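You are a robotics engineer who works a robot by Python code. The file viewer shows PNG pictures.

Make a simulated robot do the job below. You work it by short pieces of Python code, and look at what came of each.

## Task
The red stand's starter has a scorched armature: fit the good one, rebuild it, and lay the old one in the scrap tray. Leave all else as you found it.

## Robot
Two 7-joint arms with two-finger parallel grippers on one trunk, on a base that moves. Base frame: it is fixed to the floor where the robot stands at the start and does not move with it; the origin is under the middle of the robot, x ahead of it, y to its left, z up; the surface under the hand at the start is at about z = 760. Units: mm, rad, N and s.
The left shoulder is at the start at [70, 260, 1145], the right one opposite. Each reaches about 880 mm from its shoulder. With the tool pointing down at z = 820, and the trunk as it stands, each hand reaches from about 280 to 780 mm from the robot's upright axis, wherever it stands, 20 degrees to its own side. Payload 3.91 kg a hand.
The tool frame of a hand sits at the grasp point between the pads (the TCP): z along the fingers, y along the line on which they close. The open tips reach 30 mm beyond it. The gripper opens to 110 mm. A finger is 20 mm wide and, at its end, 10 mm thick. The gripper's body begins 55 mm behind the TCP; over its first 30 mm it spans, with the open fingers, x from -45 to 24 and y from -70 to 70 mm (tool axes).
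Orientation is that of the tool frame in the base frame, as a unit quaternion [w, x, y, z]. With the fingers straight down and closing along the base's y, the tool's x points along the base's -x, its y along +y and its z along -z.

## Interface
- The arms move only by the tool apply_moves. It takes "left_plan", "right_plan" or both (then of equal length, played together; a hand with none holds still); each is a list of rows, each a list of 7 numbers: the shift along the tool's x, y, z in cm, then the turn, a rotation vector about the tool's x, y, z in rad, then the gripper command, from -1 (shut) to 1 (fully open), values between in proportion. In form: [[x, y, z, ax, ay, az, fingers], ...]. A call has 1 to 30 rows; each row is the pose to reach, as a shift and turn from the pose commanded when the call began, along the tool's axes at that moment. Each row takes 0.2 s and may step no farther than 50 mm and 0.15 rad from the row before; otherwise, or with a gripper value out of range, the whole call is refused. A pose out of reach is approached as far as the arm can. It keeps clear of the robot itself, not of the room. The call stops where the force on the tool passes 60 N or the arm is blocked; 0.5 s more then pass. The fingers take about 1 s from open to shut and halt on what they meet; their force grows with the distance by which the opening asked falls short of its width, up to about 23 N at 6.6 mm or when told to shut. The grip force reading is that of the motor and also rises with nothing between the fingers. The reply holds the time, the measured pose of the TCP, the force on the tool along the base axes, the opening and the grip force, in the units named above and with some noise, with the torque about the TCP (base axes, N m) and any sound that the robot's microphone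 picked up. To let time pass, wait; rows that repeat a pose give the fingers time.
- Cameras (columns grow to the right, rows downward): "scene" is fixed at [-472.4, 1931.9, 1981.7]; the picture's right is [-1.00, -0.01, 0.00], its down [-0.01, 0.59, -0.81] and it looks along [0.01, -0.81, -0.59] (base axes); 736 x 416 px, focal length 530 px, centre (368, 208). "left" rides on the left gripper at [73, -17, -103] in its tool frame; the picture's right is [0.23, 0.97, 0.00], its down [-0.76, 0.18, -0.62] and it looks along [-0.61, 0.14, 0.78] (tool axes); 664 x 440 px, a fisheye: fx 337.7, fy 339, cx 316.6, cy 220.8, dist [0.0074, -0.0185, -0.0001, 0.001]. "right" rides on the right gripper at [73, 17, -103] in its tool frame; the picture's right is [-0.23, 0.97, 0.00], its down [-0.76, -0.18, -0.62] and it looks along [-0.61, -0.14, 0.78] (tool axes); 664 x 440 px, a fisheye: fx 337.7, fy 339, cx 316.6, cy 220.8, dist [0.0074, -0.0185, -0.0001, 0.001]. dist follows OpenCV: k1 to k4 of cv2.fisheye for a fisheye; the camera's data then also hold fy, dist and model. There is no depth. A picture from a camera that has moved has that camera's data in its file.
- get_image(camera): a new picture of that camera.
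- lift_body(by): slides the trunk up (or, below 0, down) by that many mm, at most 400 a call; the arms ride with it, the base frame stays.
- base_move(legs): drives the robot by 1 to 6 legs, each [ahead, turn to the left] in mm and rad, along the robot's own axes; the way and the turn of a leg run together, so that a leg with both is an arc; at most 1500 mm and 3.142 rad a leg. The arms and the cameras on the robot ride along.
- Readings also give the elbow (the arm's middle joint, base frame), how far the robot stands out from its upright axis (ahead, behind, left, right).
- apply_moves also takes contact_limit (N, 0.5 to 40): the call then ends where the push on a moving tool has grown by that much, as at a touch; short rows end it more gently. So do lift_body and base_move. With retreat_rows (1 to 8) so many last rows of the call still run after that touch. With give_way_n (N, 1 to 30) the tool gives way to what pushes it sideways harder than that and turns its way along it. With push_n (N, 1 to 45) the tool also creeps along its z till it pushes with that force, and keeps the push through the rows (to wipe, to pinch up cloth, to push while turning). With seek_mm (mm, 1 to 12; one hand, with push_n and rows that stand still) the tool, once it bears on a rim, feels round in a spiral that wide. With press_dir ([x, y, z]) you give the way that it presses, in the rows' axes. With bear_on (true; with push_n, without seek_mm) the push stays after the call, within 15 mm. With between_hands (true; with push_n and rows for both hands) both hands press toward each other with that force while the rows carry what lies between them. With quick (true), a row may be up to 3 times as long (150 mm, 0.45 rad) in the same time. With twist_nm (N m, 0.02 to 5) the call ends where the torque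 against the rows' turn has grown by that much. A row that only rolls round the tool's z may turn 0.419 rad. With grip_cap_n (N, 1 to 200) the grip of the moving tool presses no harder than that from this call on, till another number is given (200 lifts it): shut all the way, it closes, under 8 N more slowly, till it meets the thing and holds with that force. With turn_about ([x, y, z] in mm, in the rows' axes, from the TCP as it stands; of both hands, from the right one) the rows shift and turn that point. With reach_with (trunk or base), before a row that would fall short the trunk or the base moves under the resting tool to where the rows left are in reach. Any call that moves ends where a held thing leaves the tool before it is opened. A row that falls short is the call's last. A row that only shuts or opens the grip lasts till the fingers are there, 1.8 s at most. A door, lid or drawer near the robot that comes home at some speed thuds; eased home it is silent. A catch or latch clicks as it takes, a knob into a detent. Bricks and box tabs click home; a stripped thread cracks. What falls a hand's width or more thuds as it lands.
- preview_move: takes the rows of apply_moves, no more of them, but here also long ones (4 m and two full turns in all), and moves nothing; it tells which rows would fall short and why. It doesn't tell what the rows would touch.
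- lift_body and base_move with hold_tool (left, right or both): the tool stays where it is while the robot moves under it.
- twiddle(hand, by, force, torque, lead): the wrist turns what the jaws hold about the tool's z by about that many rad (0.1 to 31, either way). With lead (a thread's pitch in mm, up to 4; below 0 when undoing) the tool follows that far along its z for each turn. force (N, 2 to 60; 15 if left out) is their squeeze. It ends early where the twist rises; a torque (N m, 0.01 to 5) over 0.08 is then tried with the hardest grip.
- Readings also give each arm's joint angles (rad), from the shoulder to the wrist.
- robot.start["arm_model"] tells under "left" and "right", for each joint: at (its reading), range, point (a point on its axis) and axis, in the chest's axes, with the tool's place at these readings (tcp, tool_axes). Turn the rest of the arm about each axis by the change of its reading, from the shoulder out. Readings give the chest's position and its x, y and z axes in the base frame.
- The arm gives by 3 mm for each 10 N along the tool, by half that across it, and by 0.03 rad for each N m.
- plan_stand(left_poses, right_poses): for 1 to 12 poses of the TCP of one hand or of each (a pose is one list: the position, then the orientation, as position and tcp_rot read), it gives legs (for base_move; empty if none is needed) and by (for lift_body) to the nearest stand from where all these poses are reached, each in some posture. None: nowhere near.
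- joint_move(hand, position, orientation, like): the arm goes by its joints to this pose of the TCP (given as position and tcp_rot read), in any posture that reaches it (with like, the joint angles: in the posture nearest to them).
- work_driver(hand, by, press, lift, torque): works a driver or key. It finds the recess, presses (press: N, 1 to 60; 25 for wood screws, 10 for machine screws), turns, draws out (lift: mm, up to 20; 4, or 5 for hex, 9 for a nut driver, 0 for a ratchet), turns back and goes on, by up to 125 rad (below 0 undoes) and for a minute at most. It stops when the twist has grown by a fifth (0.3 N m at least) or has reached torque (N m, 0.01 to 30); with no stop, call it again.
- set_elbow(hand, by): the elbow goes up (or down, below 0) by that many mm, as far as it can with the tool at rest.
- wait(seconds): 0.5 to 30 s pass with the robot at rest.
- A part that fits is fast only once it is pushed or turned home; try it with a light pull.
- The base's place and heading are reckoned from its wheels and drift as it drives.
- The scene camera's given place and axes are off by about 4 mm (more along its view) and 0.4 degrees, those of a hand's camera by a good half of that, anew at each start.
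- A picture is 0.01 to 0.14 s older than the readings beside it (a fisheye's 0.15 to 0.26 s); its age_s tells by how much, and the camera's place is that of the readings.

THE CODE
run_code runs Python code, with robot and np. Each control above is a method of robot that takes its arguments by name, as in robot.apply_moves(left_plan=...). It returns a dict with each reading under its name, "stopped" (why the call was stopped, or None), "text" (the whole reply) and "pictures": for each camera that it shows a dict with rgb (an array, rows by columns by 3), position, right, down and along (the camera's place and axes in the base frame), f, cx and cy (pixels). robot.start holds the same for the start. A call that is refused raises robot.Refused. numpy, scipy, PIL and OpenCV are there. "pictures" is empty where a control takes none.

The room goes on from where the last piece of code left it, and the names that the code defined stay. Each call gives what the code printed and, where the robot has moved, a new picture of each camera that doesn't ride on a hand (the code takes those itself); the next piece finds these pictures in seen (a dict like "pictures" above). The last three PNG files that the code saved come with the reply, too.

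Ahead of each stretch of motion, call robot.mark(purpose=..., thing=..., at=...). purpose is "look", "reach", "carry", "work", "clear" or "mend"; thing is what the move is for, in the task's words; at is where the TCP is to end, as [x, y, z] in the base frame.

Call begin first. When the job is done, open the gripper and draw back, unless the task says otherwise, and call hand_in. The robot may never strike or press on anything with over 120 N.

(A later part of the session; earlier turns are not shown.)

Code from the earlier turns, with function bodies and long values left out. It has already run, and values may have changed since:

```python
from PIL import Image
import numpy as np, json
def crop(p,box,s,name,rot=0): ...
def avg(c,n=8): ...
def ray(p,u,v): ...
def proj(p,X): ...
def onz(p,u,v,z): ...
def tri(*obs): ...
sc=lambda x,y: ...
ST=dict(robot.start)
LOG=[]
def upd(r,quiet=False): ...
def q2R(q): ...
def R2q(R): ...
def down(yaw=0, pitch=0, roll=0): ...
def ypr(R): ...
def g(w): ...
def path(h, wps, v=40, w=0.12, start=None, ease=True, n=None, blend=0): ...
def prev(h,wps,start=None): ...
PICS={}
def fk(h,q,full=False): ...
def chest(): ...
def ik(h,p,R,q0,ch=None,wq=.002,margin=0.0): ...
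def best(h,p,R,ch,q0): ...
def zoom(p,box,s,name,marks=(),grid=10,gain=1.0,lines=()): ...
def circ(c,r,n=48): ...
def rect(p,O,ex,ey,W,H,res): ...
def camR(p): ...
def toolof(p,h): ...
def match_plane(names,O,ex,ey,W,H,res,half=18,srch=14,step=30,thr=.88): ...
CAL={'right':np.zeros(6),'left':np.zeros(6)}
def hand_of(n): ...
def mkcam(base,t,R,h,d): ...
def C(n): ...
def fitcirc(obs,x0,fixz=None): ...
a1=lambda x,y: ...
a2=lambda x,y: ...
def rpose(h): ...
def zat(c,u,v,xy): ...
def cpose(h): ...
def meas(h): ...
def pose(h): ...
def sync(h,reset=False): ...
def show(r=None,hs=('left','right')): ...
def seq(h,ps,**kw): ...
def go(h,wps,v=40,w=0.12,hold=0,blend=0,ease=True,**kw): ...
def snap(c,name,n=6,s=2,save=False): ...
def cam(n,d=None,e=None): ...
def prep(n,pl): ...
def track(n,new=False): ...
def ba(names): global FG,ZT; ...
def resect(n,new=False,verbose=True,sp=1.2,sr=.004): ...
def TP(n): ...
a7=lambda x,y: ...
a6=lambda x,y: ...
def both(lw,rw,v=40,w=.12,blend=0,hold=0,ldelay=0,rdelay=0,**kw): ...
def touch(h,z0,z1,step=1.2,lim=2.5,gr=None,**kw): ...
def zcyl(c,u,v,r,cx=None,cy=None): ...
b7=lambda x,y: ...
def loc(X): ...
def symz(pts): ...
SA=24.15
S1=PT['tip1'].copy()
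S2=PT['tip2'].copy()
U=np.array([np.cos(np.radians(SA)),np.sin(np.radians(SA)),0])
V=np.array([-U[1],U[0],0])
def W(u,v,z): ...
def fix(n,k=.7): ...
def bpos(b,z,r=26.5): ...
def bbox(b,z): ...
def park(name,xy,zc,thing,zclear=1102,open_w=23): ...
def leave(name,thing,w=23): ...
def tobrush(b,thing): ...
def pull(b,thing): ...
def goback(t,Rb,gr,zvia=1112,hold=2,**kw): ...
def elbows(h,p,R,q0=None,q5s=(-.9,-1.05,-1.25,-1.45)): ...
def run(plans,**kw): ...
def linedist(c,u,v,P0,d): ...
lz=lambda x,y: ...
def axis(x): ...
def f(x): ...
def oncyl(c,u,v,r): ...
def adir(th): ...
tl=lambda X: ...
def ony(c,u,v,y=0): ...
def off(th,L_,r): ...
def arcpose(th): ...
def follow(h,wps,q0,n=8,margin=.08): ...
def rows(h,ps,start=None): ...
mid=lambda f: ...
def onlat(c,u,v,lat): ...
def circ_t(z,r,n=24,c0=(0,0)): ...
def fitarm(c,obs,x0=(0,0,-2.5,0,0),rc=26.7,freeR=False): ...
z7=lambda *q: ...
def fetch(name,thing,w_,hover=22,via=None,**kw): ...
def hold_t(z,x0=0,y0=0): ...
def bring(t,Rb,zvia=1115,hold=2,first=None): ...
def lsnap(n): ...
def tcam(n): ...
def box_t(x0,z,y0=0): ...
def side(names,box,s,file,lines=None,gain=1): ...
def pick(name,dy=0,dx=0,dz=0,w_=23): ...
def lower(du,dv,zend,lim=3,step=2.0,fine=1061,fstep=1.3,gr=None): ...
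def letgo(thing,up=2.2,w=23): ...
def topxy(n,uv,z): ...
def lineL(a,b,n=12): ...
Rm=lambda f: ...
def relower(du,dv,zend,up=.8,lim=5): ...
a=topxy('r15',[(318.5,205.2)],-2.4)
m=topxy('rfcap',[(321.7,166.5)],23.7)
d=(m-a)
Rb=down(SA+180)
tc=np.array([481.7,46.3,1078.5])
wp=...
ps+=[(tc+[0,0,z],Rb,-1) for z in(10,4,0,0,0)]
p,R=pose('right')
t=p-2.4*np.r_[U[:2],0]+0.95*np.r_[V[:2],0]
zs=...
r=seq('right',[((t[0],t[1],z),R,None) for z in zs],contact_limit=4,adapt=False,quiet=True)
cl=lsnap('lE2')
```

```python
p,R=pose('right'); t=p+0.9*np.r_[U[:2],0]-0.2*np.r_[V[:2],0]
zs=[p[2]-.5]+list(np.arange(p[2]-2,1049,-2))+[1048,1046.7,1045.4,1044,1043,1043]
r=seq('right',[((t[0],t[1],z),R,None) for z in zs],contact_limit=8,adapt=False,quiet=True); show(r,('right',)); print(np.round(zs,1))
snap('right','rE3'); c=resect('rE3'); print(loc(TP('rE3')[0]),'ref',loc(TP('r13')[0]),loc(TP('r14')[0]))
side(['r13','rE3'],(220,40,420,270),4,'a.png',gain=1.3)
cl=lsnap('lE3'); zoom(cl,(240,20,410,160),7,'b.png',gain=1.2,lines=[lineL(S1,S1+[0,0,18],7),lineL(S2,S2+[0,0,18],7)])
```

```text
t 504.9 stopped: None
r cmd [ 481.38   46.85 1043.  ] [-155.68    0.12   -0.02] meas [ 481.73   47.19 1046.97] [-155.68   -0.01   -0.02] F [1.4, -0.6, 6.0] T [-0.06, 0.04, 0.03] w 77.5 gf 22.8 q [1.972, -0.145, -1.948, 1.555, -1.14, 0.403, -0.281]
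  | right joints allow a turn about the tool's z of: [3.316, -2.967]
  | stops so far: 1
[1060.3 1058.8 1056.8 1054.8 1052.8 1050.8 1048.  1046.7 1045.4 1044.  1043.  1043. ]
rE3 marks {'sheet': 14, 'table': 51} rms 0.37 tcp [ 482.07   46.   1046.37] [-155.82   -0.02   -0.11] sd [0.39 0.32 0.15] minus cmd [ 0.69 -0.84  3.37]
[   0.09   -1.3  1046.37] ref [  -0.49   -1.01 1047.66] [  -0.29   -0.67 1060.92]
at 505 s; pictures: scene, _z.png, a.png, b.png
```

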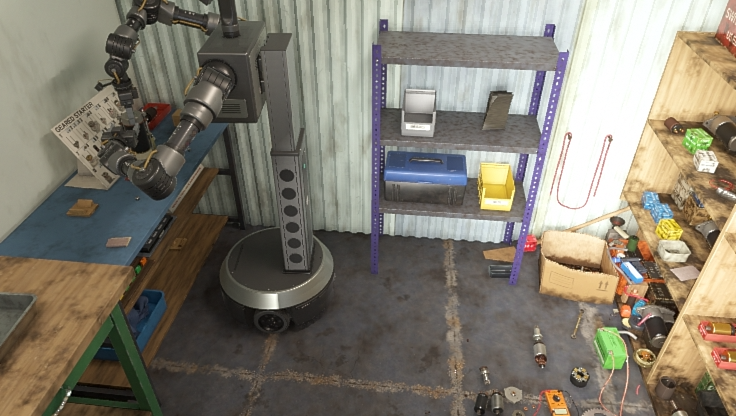

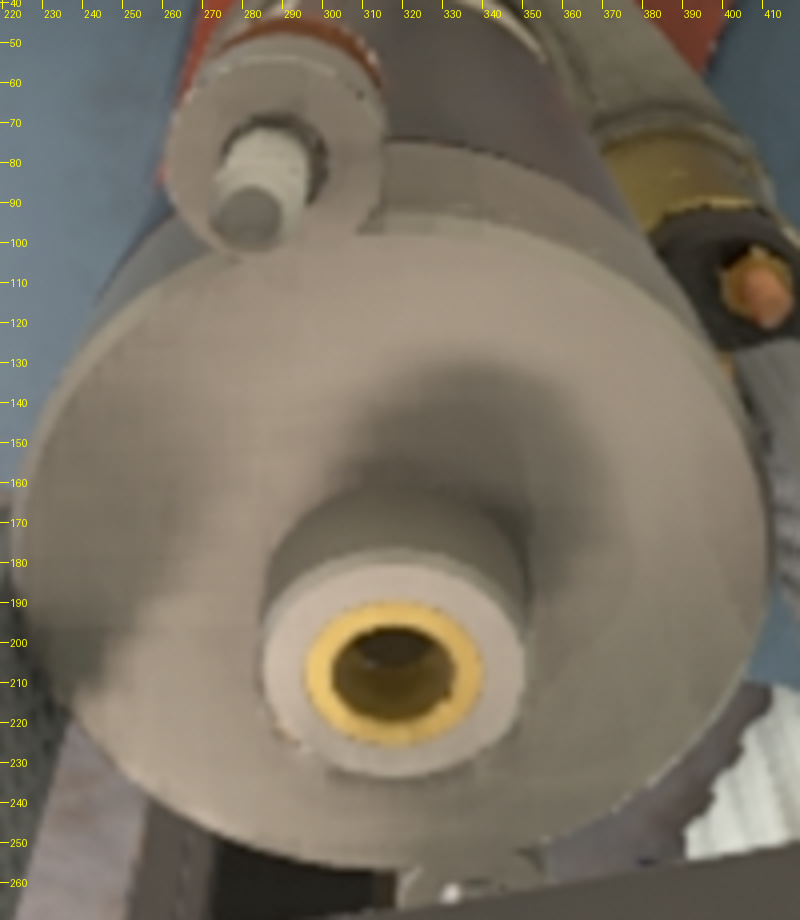

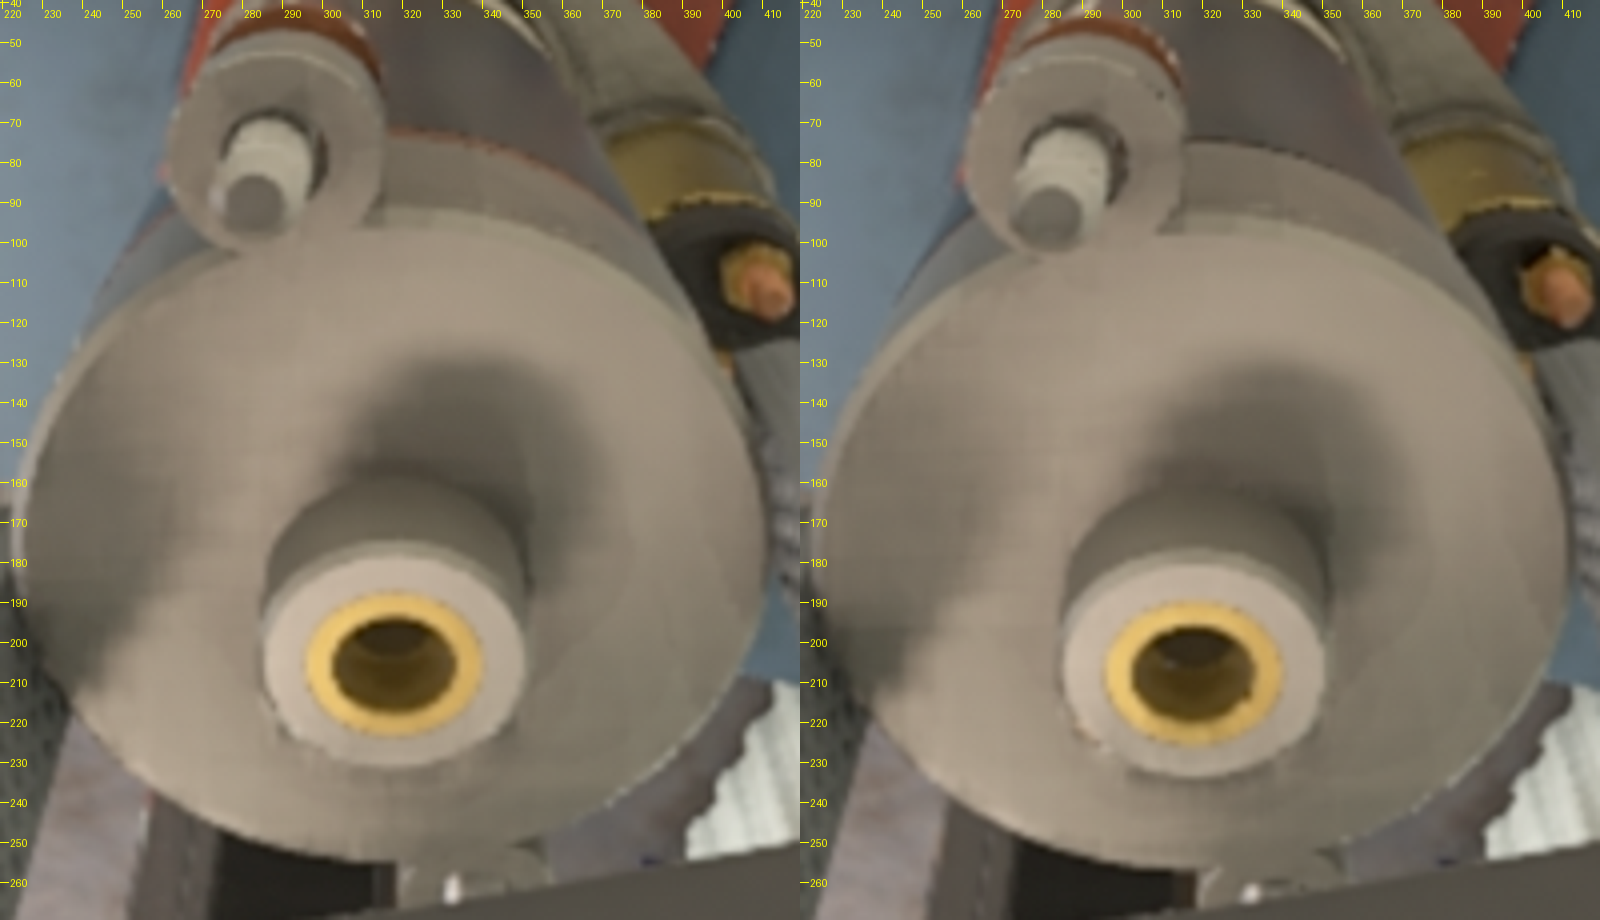

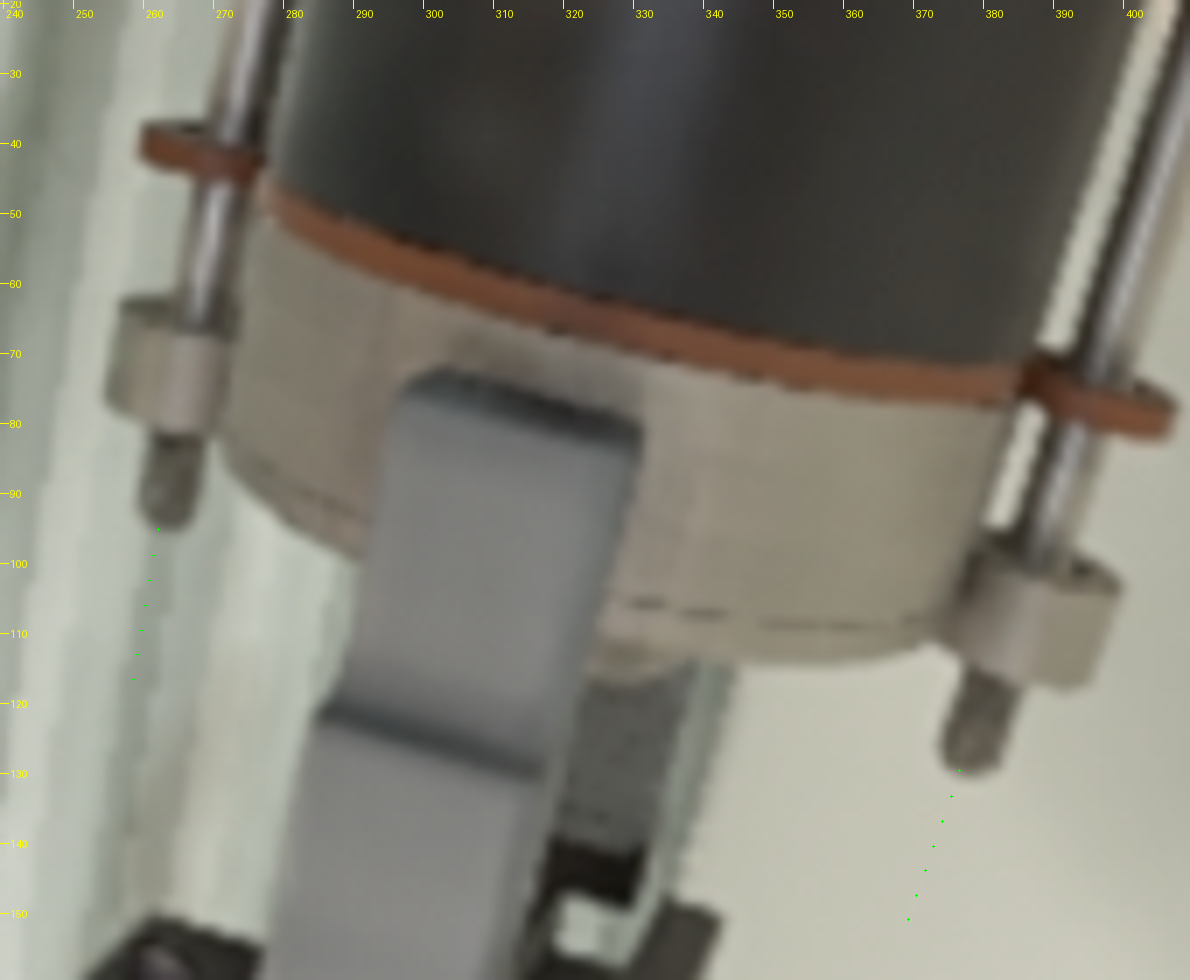

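```python
for i,l in enumerate(LOG):
    if 'fingers rolled' in l and 'rolled' in l.get('text',''):
        print(i,[x for x in l['text'].split('\n') if not x.startswith(('trunk travel','robot x','stands out','chest'))])
print([(k,np.round(PICS[k]['est'][0]),np.round(ypr(PICS[k]['est'][1]))) for k in PICS if 'est' in PICS[k] and k[1:].isdigit()])
crop(PICS['rB1'],(0,0,664,440),2.5,'a.png')
```

```text
8 ['time: 48.3', 'left_position: [526.9, 350.5, 1137.0]', 'left_tcp_rot: [0.0, 0.001, 1.0, 0.0]', 'left_ft_force: [0.1, -0.5, -0.2]', 'left_mean force: [-0.03, -0.09, -0.01]', 'left_ft_torque: [-0.01, 0.01, 0.01]', 'left_grip_width: 110.0', 'left_gripper_force: 0.0', 'left_joint angles: [2.272, 0.672, -2.241, 1.733, -1.295, 0.492, 2.517]', 'left_elbow: [319.2, 479.6, 1439.8]', 'right_position: [441.1, 28.5, 1070.6]', 'right_tcp_rot: [-0.002, -0.686, 0.727, 0.002]', 'right_ft_force: [0.5, 1.1, 0.0]', 'right_mean force: [-0.24, -0.15, 0.04]', 'right_ft_torque: [0.02, -0.01, 0.0]', 'right_grip_width: 23.2', 'right_gripper_force: 0.0', 'right_joint angles: [1.866, -0.049, -1.655, 1.724, -1.424, 0.281, 1.84]', 'right_elbow: [429.6, -209.9, 1360.3]', 'fingers rolled: -6.283', 'strokes: 4']
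9 ['time: 117.4', 'left_position: [526.8, 350.5, 1137.0]', 'left_tcp_rot: [0.0, 0.001, 1.0, 0.0]', 'left_ft_force: [-0.8, 0.4, 0.8]', 'left_ft_torque: [-0.05, 0.01, -0.02]', 'left_grip_width: 110.0', 'left_gripper_force: 0.0', 'left_joint angles: [2.272, 0.672, -2.241, 1.733, -1.295, 0.492, 2.517]', 'left_elbow: [319.2, 479.6, 1439.8]', 'right_position: [441.9, 28.5, 1080.1]', 'right_tcp_rot: [-0.005, 0.026, 1.0, -0.003]', 'right_ft_force: [-0.1, 0.1, 0.1]', 'right_ft_torque: [-0.01, 0.01, 0.01]', 'right_grip_width: 12.5', 'right_gripper_force: 13.2', 'right_joint angles: [2.033, -0.075, -1.848, 1.751, -1.183, 0.408, -2.82]', 'right_elbow: [408.4, -201.1, 1410.6]', 'fingers rolled: -20.42', 'strokes: 7', 'stopped: it has come off its thread and is still held']
16 ['time: 194.1', 'left_position: [523.9, 65.7, 1073.4]', 'left_tcp_rot: [-0.009, 0.215, 0.976, -0.001]', 'left_ft_force: [0.4, 0.2, 0.1]', 'left_mean force: [-0.06, 0.13, 0.23]', 'left_ft_torque: [0.02, 0.03, 0.0]', 'left_grip_width: 20.4', 'left_gripper_force: 0.0', 'left_joint angles: [1.859, 0.145, -1.728, 1.576, -1.459, 0.302, 2.56]', 'left_elbow: [433.6, 285.9, 1354.5]', 'right_position: [430.4, -201.5, 1059.5]', 'right_tcp_rot: [0.0, 0.978, 0.21, -0.001]', 'right_ft_force: [0.5, -0.3, 0.7]', 'right_mean force: [0.04, -0.12, -0.05]', 'right_ft_torque: [0.0, -0.04, 0.03]', 'right_grip_width: 98.2', 'right_gripper_force: 0.1', 'right_joint angles: [2.035, 0.522, -1.95, 2.211, -1.225, 0.239, -0.34]', 'right_elbow: [379.6, -425.0, 1395.8]', 'fingers rolled: -16.406', 'strokes: 6']
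19 ['time: 233.8', 'left_position: [521.8, 66.1, 1079.3]', 'left_tcp_rot: [-0.004, 0.213, 0.977, 0.005]', 'left_ft_force: [0.8, -0.1, -0.7]', 'left_ft_torque: [-0.01, 0.02, 0.01]', 'left_grip_width: 12.6', 'left_gripper_force: 12.0', 'left_joint angles: [1.934, 0.131, -1.826, 1.606, -1.365, 0.356, 2.604]', 'left_elbow: [429.4, 277.6, 1378.3]', 'right_position: [430.4, -201.5, 1059.3]', 'right_tcp_rot: [0.0, 0.978, 0.21, -0.001]', 'right_ft_force: [-0.7, 0.2, 0.4]', 'right_ft_torque: [0.01, 0.06, 0.0]', 'right_grip_width: 98.2', 'right_gripper_force: 0.0', 'right_joint angles: [2.033, 0.522, -1.95, 2.211, -1.225, 0.239, -0.34]', 'right_elbow: [381.5, -423.3, 1394.3]', 'fingers rolled: -9.425', 'strokes: 4', 'stopped: it has come off its thread and is still held']
[('r1', array([ 475.,  -29., 1150.]), array([-0.,  0., -0.])), ('r2', array([ 437.,   28., 1118.]), array([70., -0.,  0.])), ('r0', array([ 601., -200., 1194.]), array([ 0.,  0., -0.])), ('l0', array([ 528.,  350., 1138.]), array([-0.,  0., -0.])), ('r3', array([ 440.,   28., 1087.]), array([86., -0.,  0.])), ('r5', array([ 439.,   29., 1069.]), array([86., -0.,  0.])), ('r6', array([ 440.,   29., 1070.]), array([87., -0.,  0.])), ('r7', array([ 441.,   28., 1080.]), array([-3., -1., -0.])), ('l1', array([ 522.,   66., 1091.]), array([-66.,  -0.,  -0.])), ('r8', array([ 363., -150.,  805.]), array([-90.,   0.,   0.])), ('r9', array([ 364., -150.,  790.]), array([-90.,  -0.,  -0.])), ('r10', array([ 364., -150.,  821.]), array([-90.,  -0.,  -0.])), ('l2', array([ 522.,   66., 1070.]), array([-66.,  -0.,   0.])), ('l3', array([ 524.,   66., 1074.]), array([-25.,  -1.,  -0.])), ('l4', array([ 523.,   66., 1074.]), array([-25.,  -1.,  -0.])), ('l5', array([ 523.,   66., 1080.]), array([-25.,  -1.,   0.])), ('r11', array([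 481.,   46., 1105.]), array([-156.,    0.,    0.])), ('r12', array([ 481.,   47., 1048.]), array([-156.,    0.,    0.])), ('l6', array([639., 311., 931.]), array([-3.,  0., -0.])), ('r13', array([ 481.,   46., 1048.]), array([-156.,    0.,   -0.])), ('r14', array([ 481.,   47., 1061.]), array([-156.,    0.,   -0.])), ('r15', array([ 470., -176.,  796.]), array([-156.,    0.,   -0.])), ('r16', array([ 470., -175.,  822.]), array([-156.,    0.,   -0.])), ('r17', array([ 480.,   47., 1105.]), array([-156.,   -0.,   -0.])), ('r18', array([ 458.,   37., 1064.]), array([-156.,   -0.,   -0.])), ('r19', array([ 457.,   36., 1052.]), array([-156.,    0.,    0.])), ('r20', array([ 457.,   37., 1073.]), array([-156.,    0.,    0.])), ('l7', array([634., 310., 857.]), array([175.,   0.,  -0.])), ('l8', array([635., 309., 823.]), array([175.,  -0.,   0.])), ('l9', array([635., 309., 856.]), array([175.,  -0.,   0.])), ('l10', array([ 479.,   70., 1136.]), array([-177.,   90.,   97.])), ('l11', array([ 458.,  180., 1044.]), array([-103.,   90.,   23.])), ('l12', array([ 458.,  180., 1044.]), array([-98.,  90.,  18.])), ('l13', array([ 458.,  180., 1044.]), array([-115.,   90.,   35.])), ('l14', array([ 458.,  179., 1044.]), array([-113.,   90.,   33.])), ('l15', array([ 458.,  179., 1044.]), array([-112.,   90.,   32.])), ('l16', array([ 458.,  180., 1044.]), array([-93.,  90.,  13.])), ('l17', array([ 458.,  180., 1044.]), array([-103.,   90.,   23.])), ('l18', array([ 458.,  180., 1044.]), array([-110.,   90.,   30.])), ('l19', array([ 458.,  180., 1044.]), array([-105.,   90.,   25.]))]
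at 505 s; pictures: a.png
```

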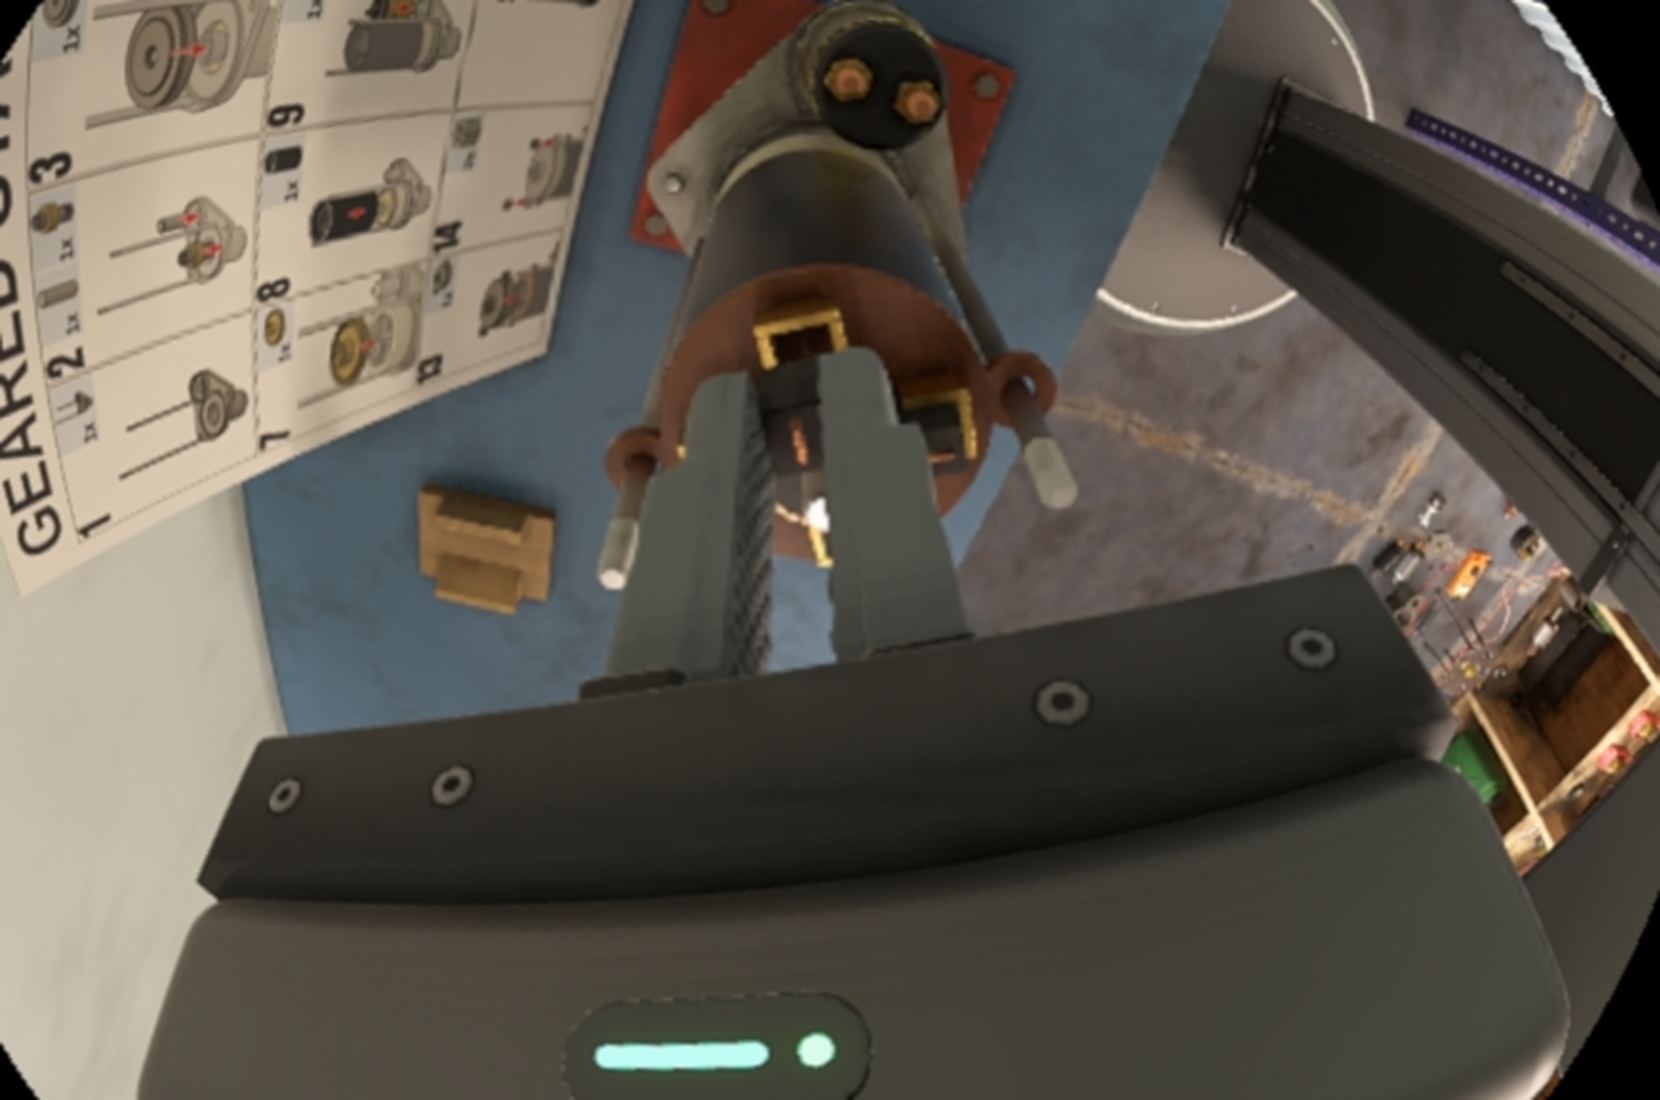

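```python
side(['r3','r5','r7','r8','r9','r10'],(285,110,350,200),5,'a.png',gain=1.5)
ims=[zoom(C(n),(285,110,350,200),5,'/tmp/_z.png',gain=1.5) for n in('l1','l2','l3','l4','l5')]
o=Image.new('RGB',(sum(i.width for i in ims),ims[0].height)); x=0
for im in ims: o.paste(im,(x,0)); x+=im.width
o.save('b.png')
print([k for k in PICS if k[0]=='l'])
print(CAL)
for i in range(5,24): l=LOG[i]; print(i,l['time'],l['right_position'],l['right_grip_width'],l['right_joint angles'],l['left_position'],l['left_grip_width'],l['left_joint angles'])
```

```text
['l0', 'l1', 'l2', 'l3', 'l4', 'l5', 'l6', 'l7', 'l8', 'l9', 'l10', 'l11', 'l12', 'l13', 'l14', 'l15', 'l16', 'l17', 'l18', 'l19', 'lC1', 'lC2', 'lC4', 'lA1', 'lA2', 'lA3', 'lB1', 'lB2', 'lB4', 'lD1', 'lD2', 'lD3', 'lE1', 'lE2', 'lE3']
{'right': array([-0.62, -0.68, -0.34,  0.  , -0.  ,  0.  ]), 'left': array([ 2.58, -2.08,  0.51,  0.  ,  0.  ,  0.  ])}
5 10.9 [441.6, 29.4, 1069.7] 23.9 [2.161, -0.122, -2.051, 1.794, -0.902, 0.456, 1.995] [526.9, 350.5, 1136.9] 110.0 [2.276, 0.67, -2.241, 1.73, -1.299, 0.497, 2.513]
6 12.2 [440.2, 28.3, 1069.0] 13.9 [2.162, -0.122, -2.049, 1.799, -0.902, 0.449, 1.993] [527.3, 350.4, 1136.7] 110.0 [2.276, 0.67, -2.241, 1.73, -1.299, 0.497, 2.513]
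7 12.5 [440.2, 28.3, 1069.0] 13.9 [2.162, -0.122, -2.049, 1.799, -0.902, 0.45, 1.993] [527.2, 350.4, 1136.8] 110.0 [2.276, 0.67, -2.241, 1.73, -1.299, 0.497, 2.513]
8 48.3 [441.1, 28.5, 1070.6] 23.2 [1.866, -0.049, -1.655, 1.724, -1.424, 0.281, 1.84] [526.9, 350.5, 1137.0] 110.0 [2.272, 0.672, -2.241, 1.733, -1.295, 0.492, 2.517]
9 117.4 [441.9, 28.5, 1080.1] 12.5 [2.033, -0.075, -1.848, 1.751, -1.183, 0.408, -2.82] [526.8, 350.5, 1137.0] 110.0 [2.272, 0.672, -2.241, 1.733, -1.295, 0.492, 2.517]
10 121.5 [362.2, -151.5, 804.4] 12.2 [1.428, 0.295, -2.15, 2.056, -1.073, -0.398, -1.443] [521.7, 65.1, 1091.2] 24.3 [2.112, 0.089, -2.077, 1.665, -1.073, 0.496, 1.984]
11 123.4 [364.4, -151.3, 790.8] 12.2 [1.401, 0.293, -2.169, 2.014, -1.033, -0.412, -1.489] [521.7, 64.8, 1090.9] 24.3 [2.107, 0.089, -2.079, 1.665, -1.073, 0.492, 1.986]
12 125.1 [364.1, -149.7, 821.7] 26.4 [1.464, 0.3, -2.142, 2.091, -1.079, -0.377, -1.419] [522.0, 64.7, 1090.9] 24.3 [2.107, 0.089, -2.079, 1.665, -1.073, 0.492, 1.986]
13 128.0 [430.5, -201.8, 1059.7] 98.2 [2.033, 0.522, -1.95, 2.211, -1.223, 0.239, -0.34] [521.9, 65.2, 1073.2] 24.3 [2.072, 0.087, -2.086, 1.67, -1.063, 0.454, 1.991]
14 129.0 [430.3, -201.4, 1059.5] 98.2 [2.033, 0.522, -1.951, 2.211, -1.223, 0.237, -0.34] [521.2, 65.8, 1070.4] 24.3 [2.065, 0.087, -2.086, 1.67, -1.061, 0.447, 1.991]
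15 129.9 [430.2, -201.5, 1059.5] 98.2 [2.033, 0.522, -1.951, 2.211, -1.223, 0.237, -0.34] [522.3, 65.1, 1069.0] 12.0 [2.065, 0.086, -2.087, 1.663, -1.061, 0.45, 1.986]
16 194.1 [430.4, -201.5, 1059.5] 98.2 [2.035, 0.522, -1.95, 2.211, -1.225, 0.239, -0.34] [523.9, 65.7, 1073.4] 20.4 [1.859, 0.145, -1.728, 1.576, -1.459, 0.302, 2.56]
17 195.2 [430.2, -201.8, 1059.6] 98.2 [2.039, 0.522, -1.948, 2.21, -1.225, 0.244, -0.34] [523.5, 65.4, 1073.5] 20.4 [2.073, 0.086, -2.086, 1.649, -1.068, 0.48, 2.686]
18 196.0 [430.5, -201.4, 1059.4] 98.2 [2.037, 0.522, -1.948, 2.211, -1.225, 0.244, -0.34] [523.4, 65.6, 1073.0] 12.4 [2.073, 0.089, -2.08, 1.665, -1.068, 0.457, 2.698]
19 233.8 [430.4, -201.5, 1059.3] 98.2 [2.033, 0.522, -1.95, 2.211, -1.225, 0.239, -0.34] [521.8, 66.1, 1079.3] 12.6 [1.934, 0.131, -1.826, 1.606, -1.365, 0.356, 2.604]
20 237.1 [481.3, 45.1, 1104.1] 98.2 [2.051, -0.126, -1.857, 1.531, -1.241, 0.49, -0.325] [459.8, 231.5, 800.9] 12.1 [1.459, 0.497, -2.124, 1.78, -1.0, -0.216, 2.557]
21 238.8 [481.3, 45.3, 1104.0] 98.2 [2.047, -0.126, -1.859, 1.534, -1.237, 0.485, -0.323] [460.2, 229.9, 791.4] 12.1 [1.443, 0.487, -2.14, 1.756, -0.974, -0.22, 2.545]
22 242.2 [481.5, 47.0, 1047.4] 96.4 [1.95, -0.141, -1.901, 1.541, -1.199, 0.387, -0.302] [637.7, 311.3, 931.3] 85.3 [1.688, 0.435, -2.115, 1.131, -1.148, 0.304, 2.246]
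23 243.8 [481.5, 45.7, 1046.1] 77.8 [1.948, -0.136, -1.899, 1.545, -1.197, 0.384, -0.302] [637.5, 311.3, 931.3] 85.3 [1.688, 0.435, -2.115, 1.131, -1.148, 0.304, 2.246]
at 505 s; pictures: a.png, _z.png, b.png
```

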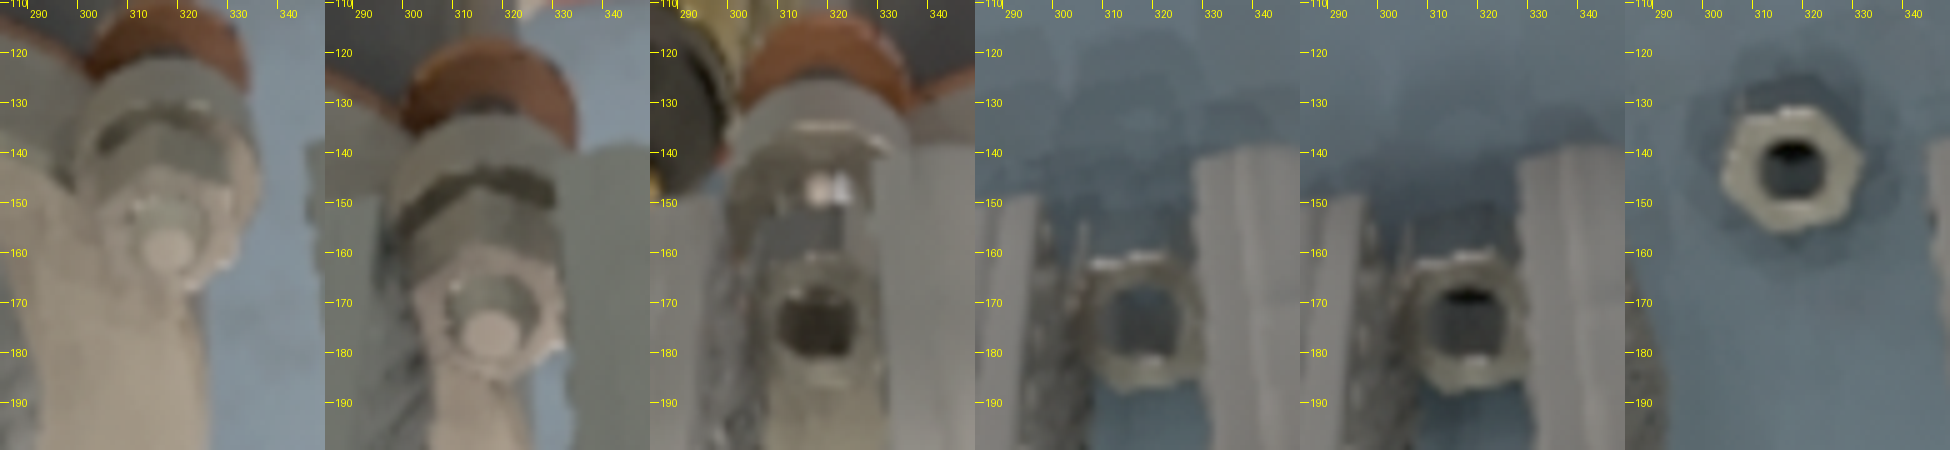

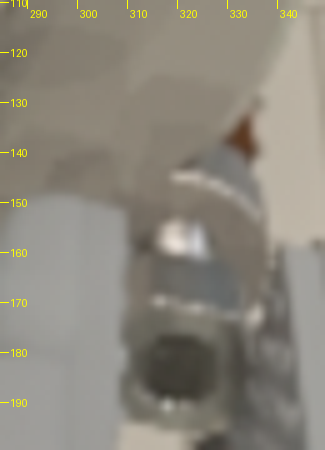

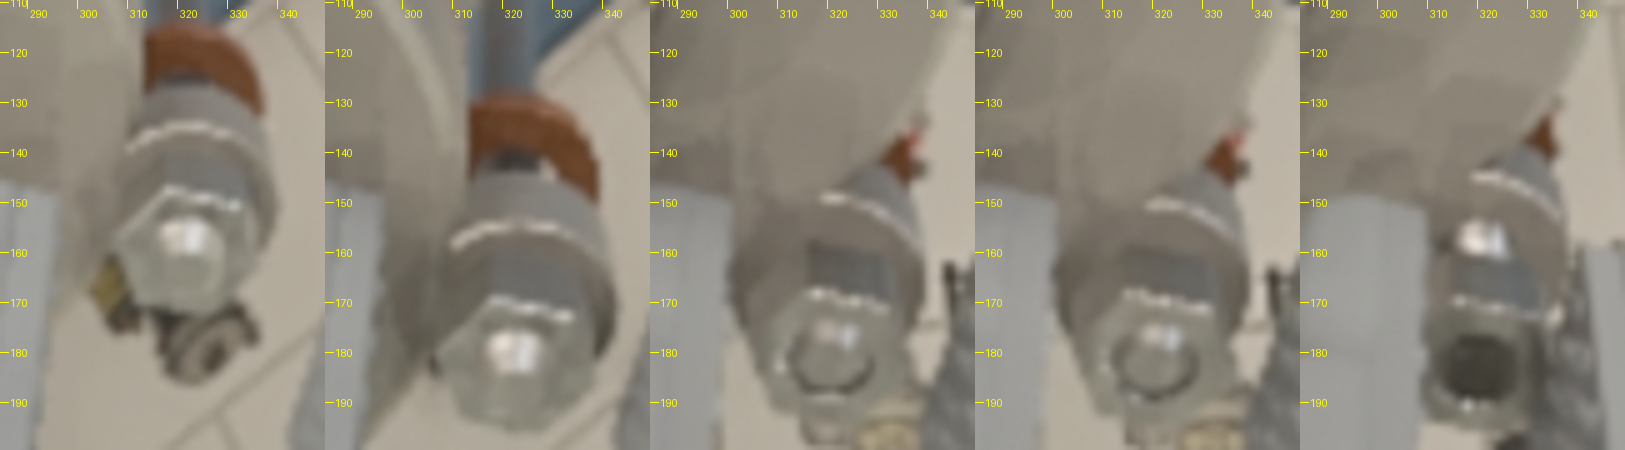

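```python
letgo('end cap',up=3.6,w=90)
fetch('nut1','first nut',25,hover=25)
side(['r9','r10','rfnut1'],(280,105,355,200),8,'a.png',gain=1.5,lines=[[circ_t(20.5,7,12)],[circ_t(51.5,7,12)],[circ_t(45.5,7,12)]])
cl=lsnap('lE4'); zoom(cl,(240,20,410,160),7,'b.png',gain=1.2,lines=[lineL(S1,S1+[0,0,18],7),lineL(S2,S2+[0,0,18],7)])
```

```text
t 510.1 stopped: None
r cmd [ 363.85 -149.53  815.62] [-89.95  -0.14   0.03] meas [ 363.8  -148.76  815.94] [-90.01  -0.27   0.06] F [-0.19, 0.11, -0.22] T [-0.04, 0.03, 0.02] w 24.4 gf 0.1 q [1.497, 0.274, -2.203, 2.094, -1.012, -0.374, -1.408]
  | right joints allow a turn about the tool's z of: [4.363, -1.571]
  | stops so far: 1
elbow [436.5, -336.6, 1203.2]
at 510 s; pictures: scene, _z.png, a.png, b.png
```

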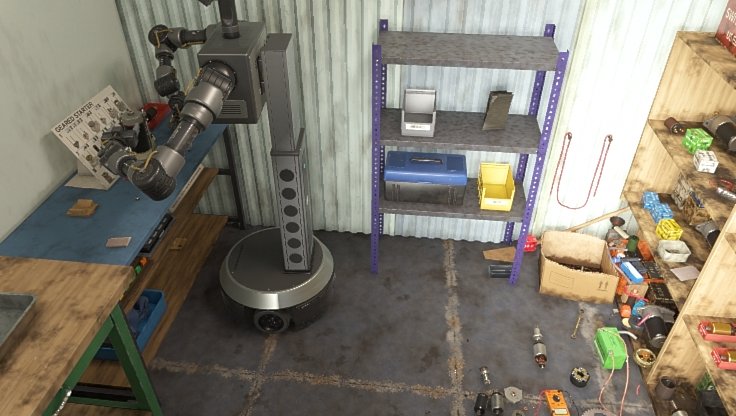

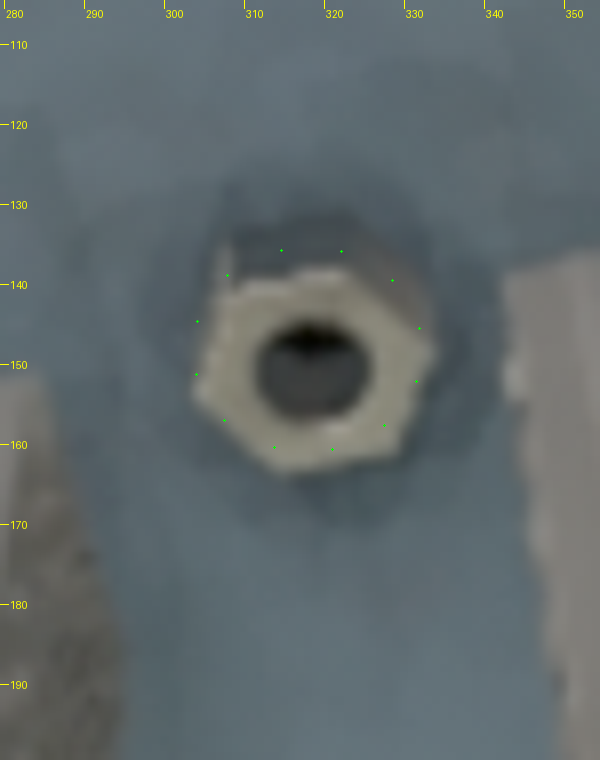

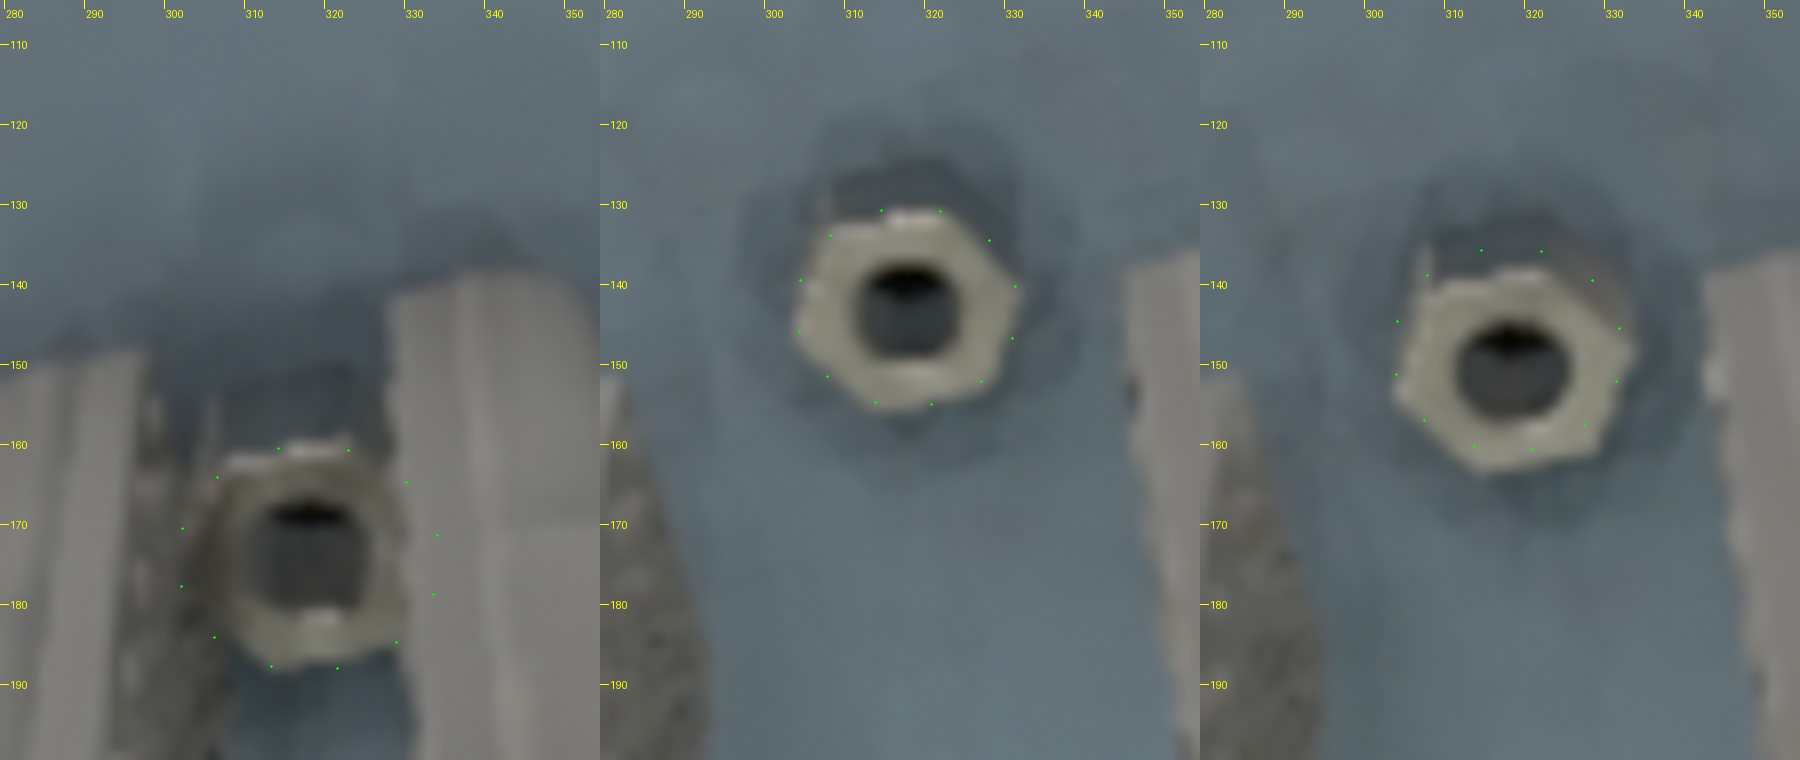

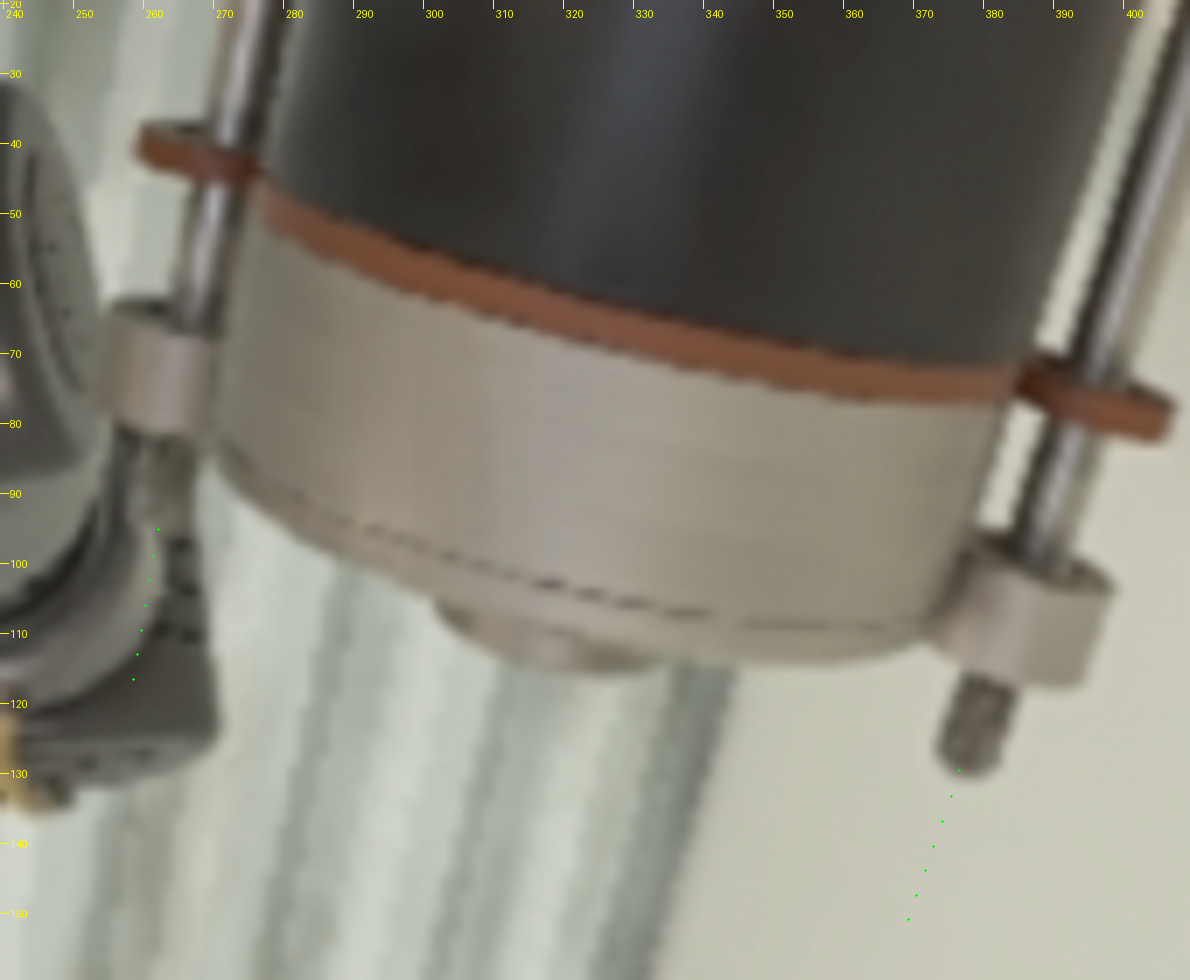

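```python
m=topxy('rfnut1',[(318.6,150.8)],46.0); m0=topxy('r9',[(317.9,174)],20.5)
pick('nut1',dy=m[1],dx=m[0],dz=2.6,w_=24)
side(['r9','rknut1'],(280,125,355,200),10,'a.png',gain=1.7,lines=[[circ_t(20.5,3.4,12)],[circ_t(23.1,3.4,12)]])
```

```text
[[-1.6, -0.03]] mean [-1.6  -0.03]
[[0.34, -0.01]] mean [ 0.34 -0.01]
t 512.6 stopped: None
r cmd [ 363.82 -151.13  792.9 ] [-89.95  -0.14   0.03] meas [ 363.6  -151.85  792.41] [-90.08  -0.35  -0.  ] F [-0.14, -0.34, -0.26] T [0.0, 0.03, 0.06] w 12.4 gf 23.2 q [1.408, 0.302, -2.169, 2.028, -1.031, -0.414, -1.484]
  | right joints allow a turn about the tool's z of: [4.538, -1.571]
  | stops so far: 1
at 513 s; pictures: scene, _z.png, a.png
```

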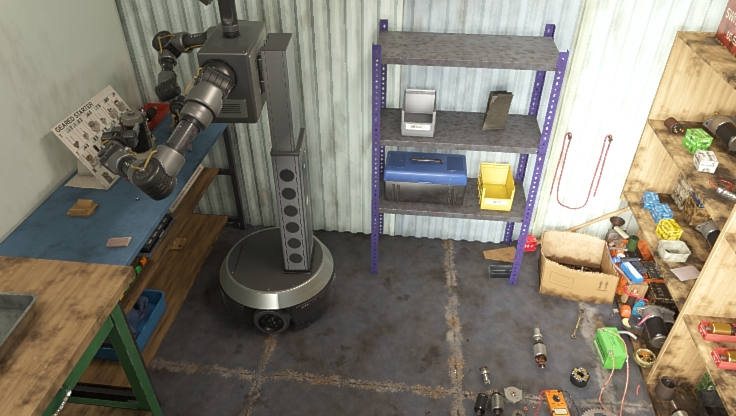

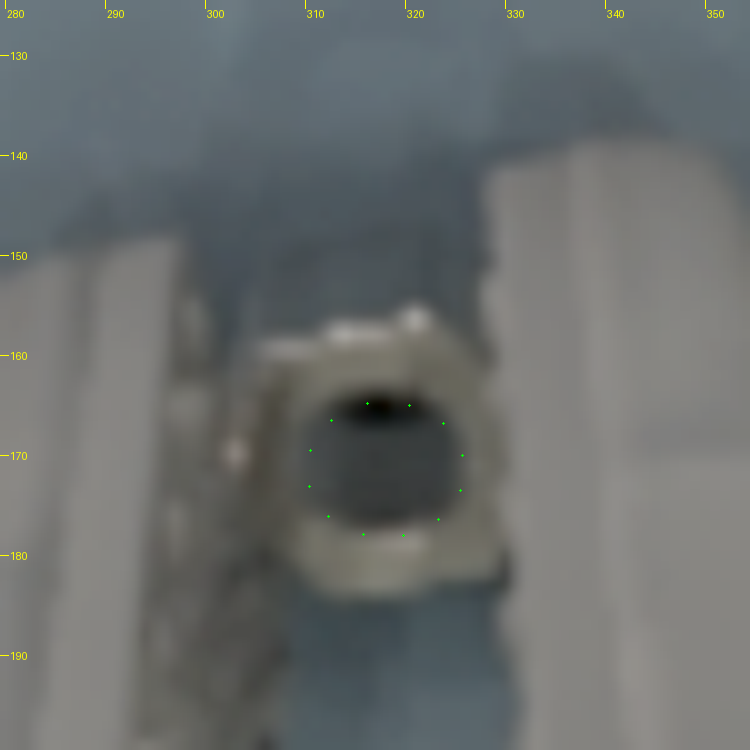

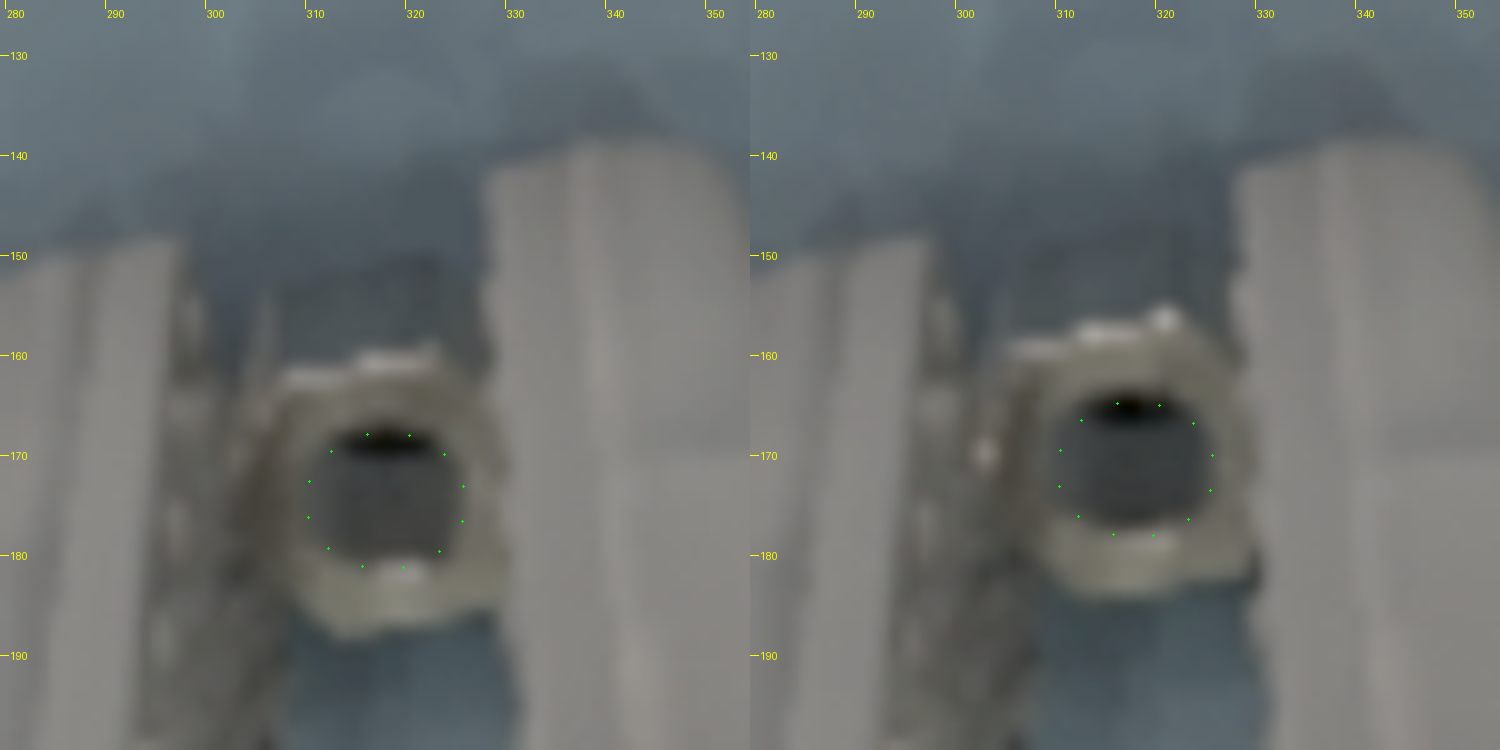

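```python
Rb=down(-90); t=np.array([S1[0],S1[1]-.3,1088.5])
robot.mark(purpose='carry',thing='first nut, onto the near stud',at=[t[0],t[1],1075])
p,R=pose('right')
wp=[(p+[0,0,45],R),((p[0],-150,915),Rb),((385,-130,1050),Rb),((t[0]-15,t[1]-55,1116),Rb),((t[0],t[1],1110),Rb)]
ps=path('right',wp,blend=.45); ps+=[(t+[0,0,z],Rb,-1) for z in(11,4,0,0,0)]
r=run({'right':ps})
snap('right','rN1'); c=resect('rN1'); print(TP('rN1')[0],S1)
zz=ST['right_position'][2]-1051
side(['rN1'],(280,110,355,200),10,'a.png',gain=1.5,lines=[[circ_t(23.1,3.4,12),circ_t(zz,2.2,12),circ_t(zz+15,9,24)]])
cl=lsnap('lN1'); zoom(cl,(230,55,300,135),12,'b.png',gain=1.2,lines=[lineL(S1,S1+[0,0,18],7)])
```

```text
t 516.3 stopped: None
r cmd [ 440.15   28.27 1089.07] [-90.01  -0.09   0.02] meas [ 439.63   27.95 1090.22] [-90.03  -0.26   0.05] F [-0.04, -0.05, -0.8] T [0.0, 0.04, 0.0] w 12.4 gf 23.4 q [2.044, -0.061, -1.822, 1.766, -1.196, 0.407, -1.297]
  | right joints allow a turn about the tool's z of: [4.363, -1.745]
  | stops so far: 1
rN1 marks {'sheet': 70, 'table': 7} rms 0.31 tcp [ 439.57   28.41 1088.88] [-90.07  -0.26   0.06] sd [0.4  0.33 0.29] minus cmd [-0.58  0.14 -0.19]
[ 439.57   28.41 1088.88] [ 440.41   28.73 1051.  ]
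at 516 s; pictures: scene, _z.png, a.png, b.png
```

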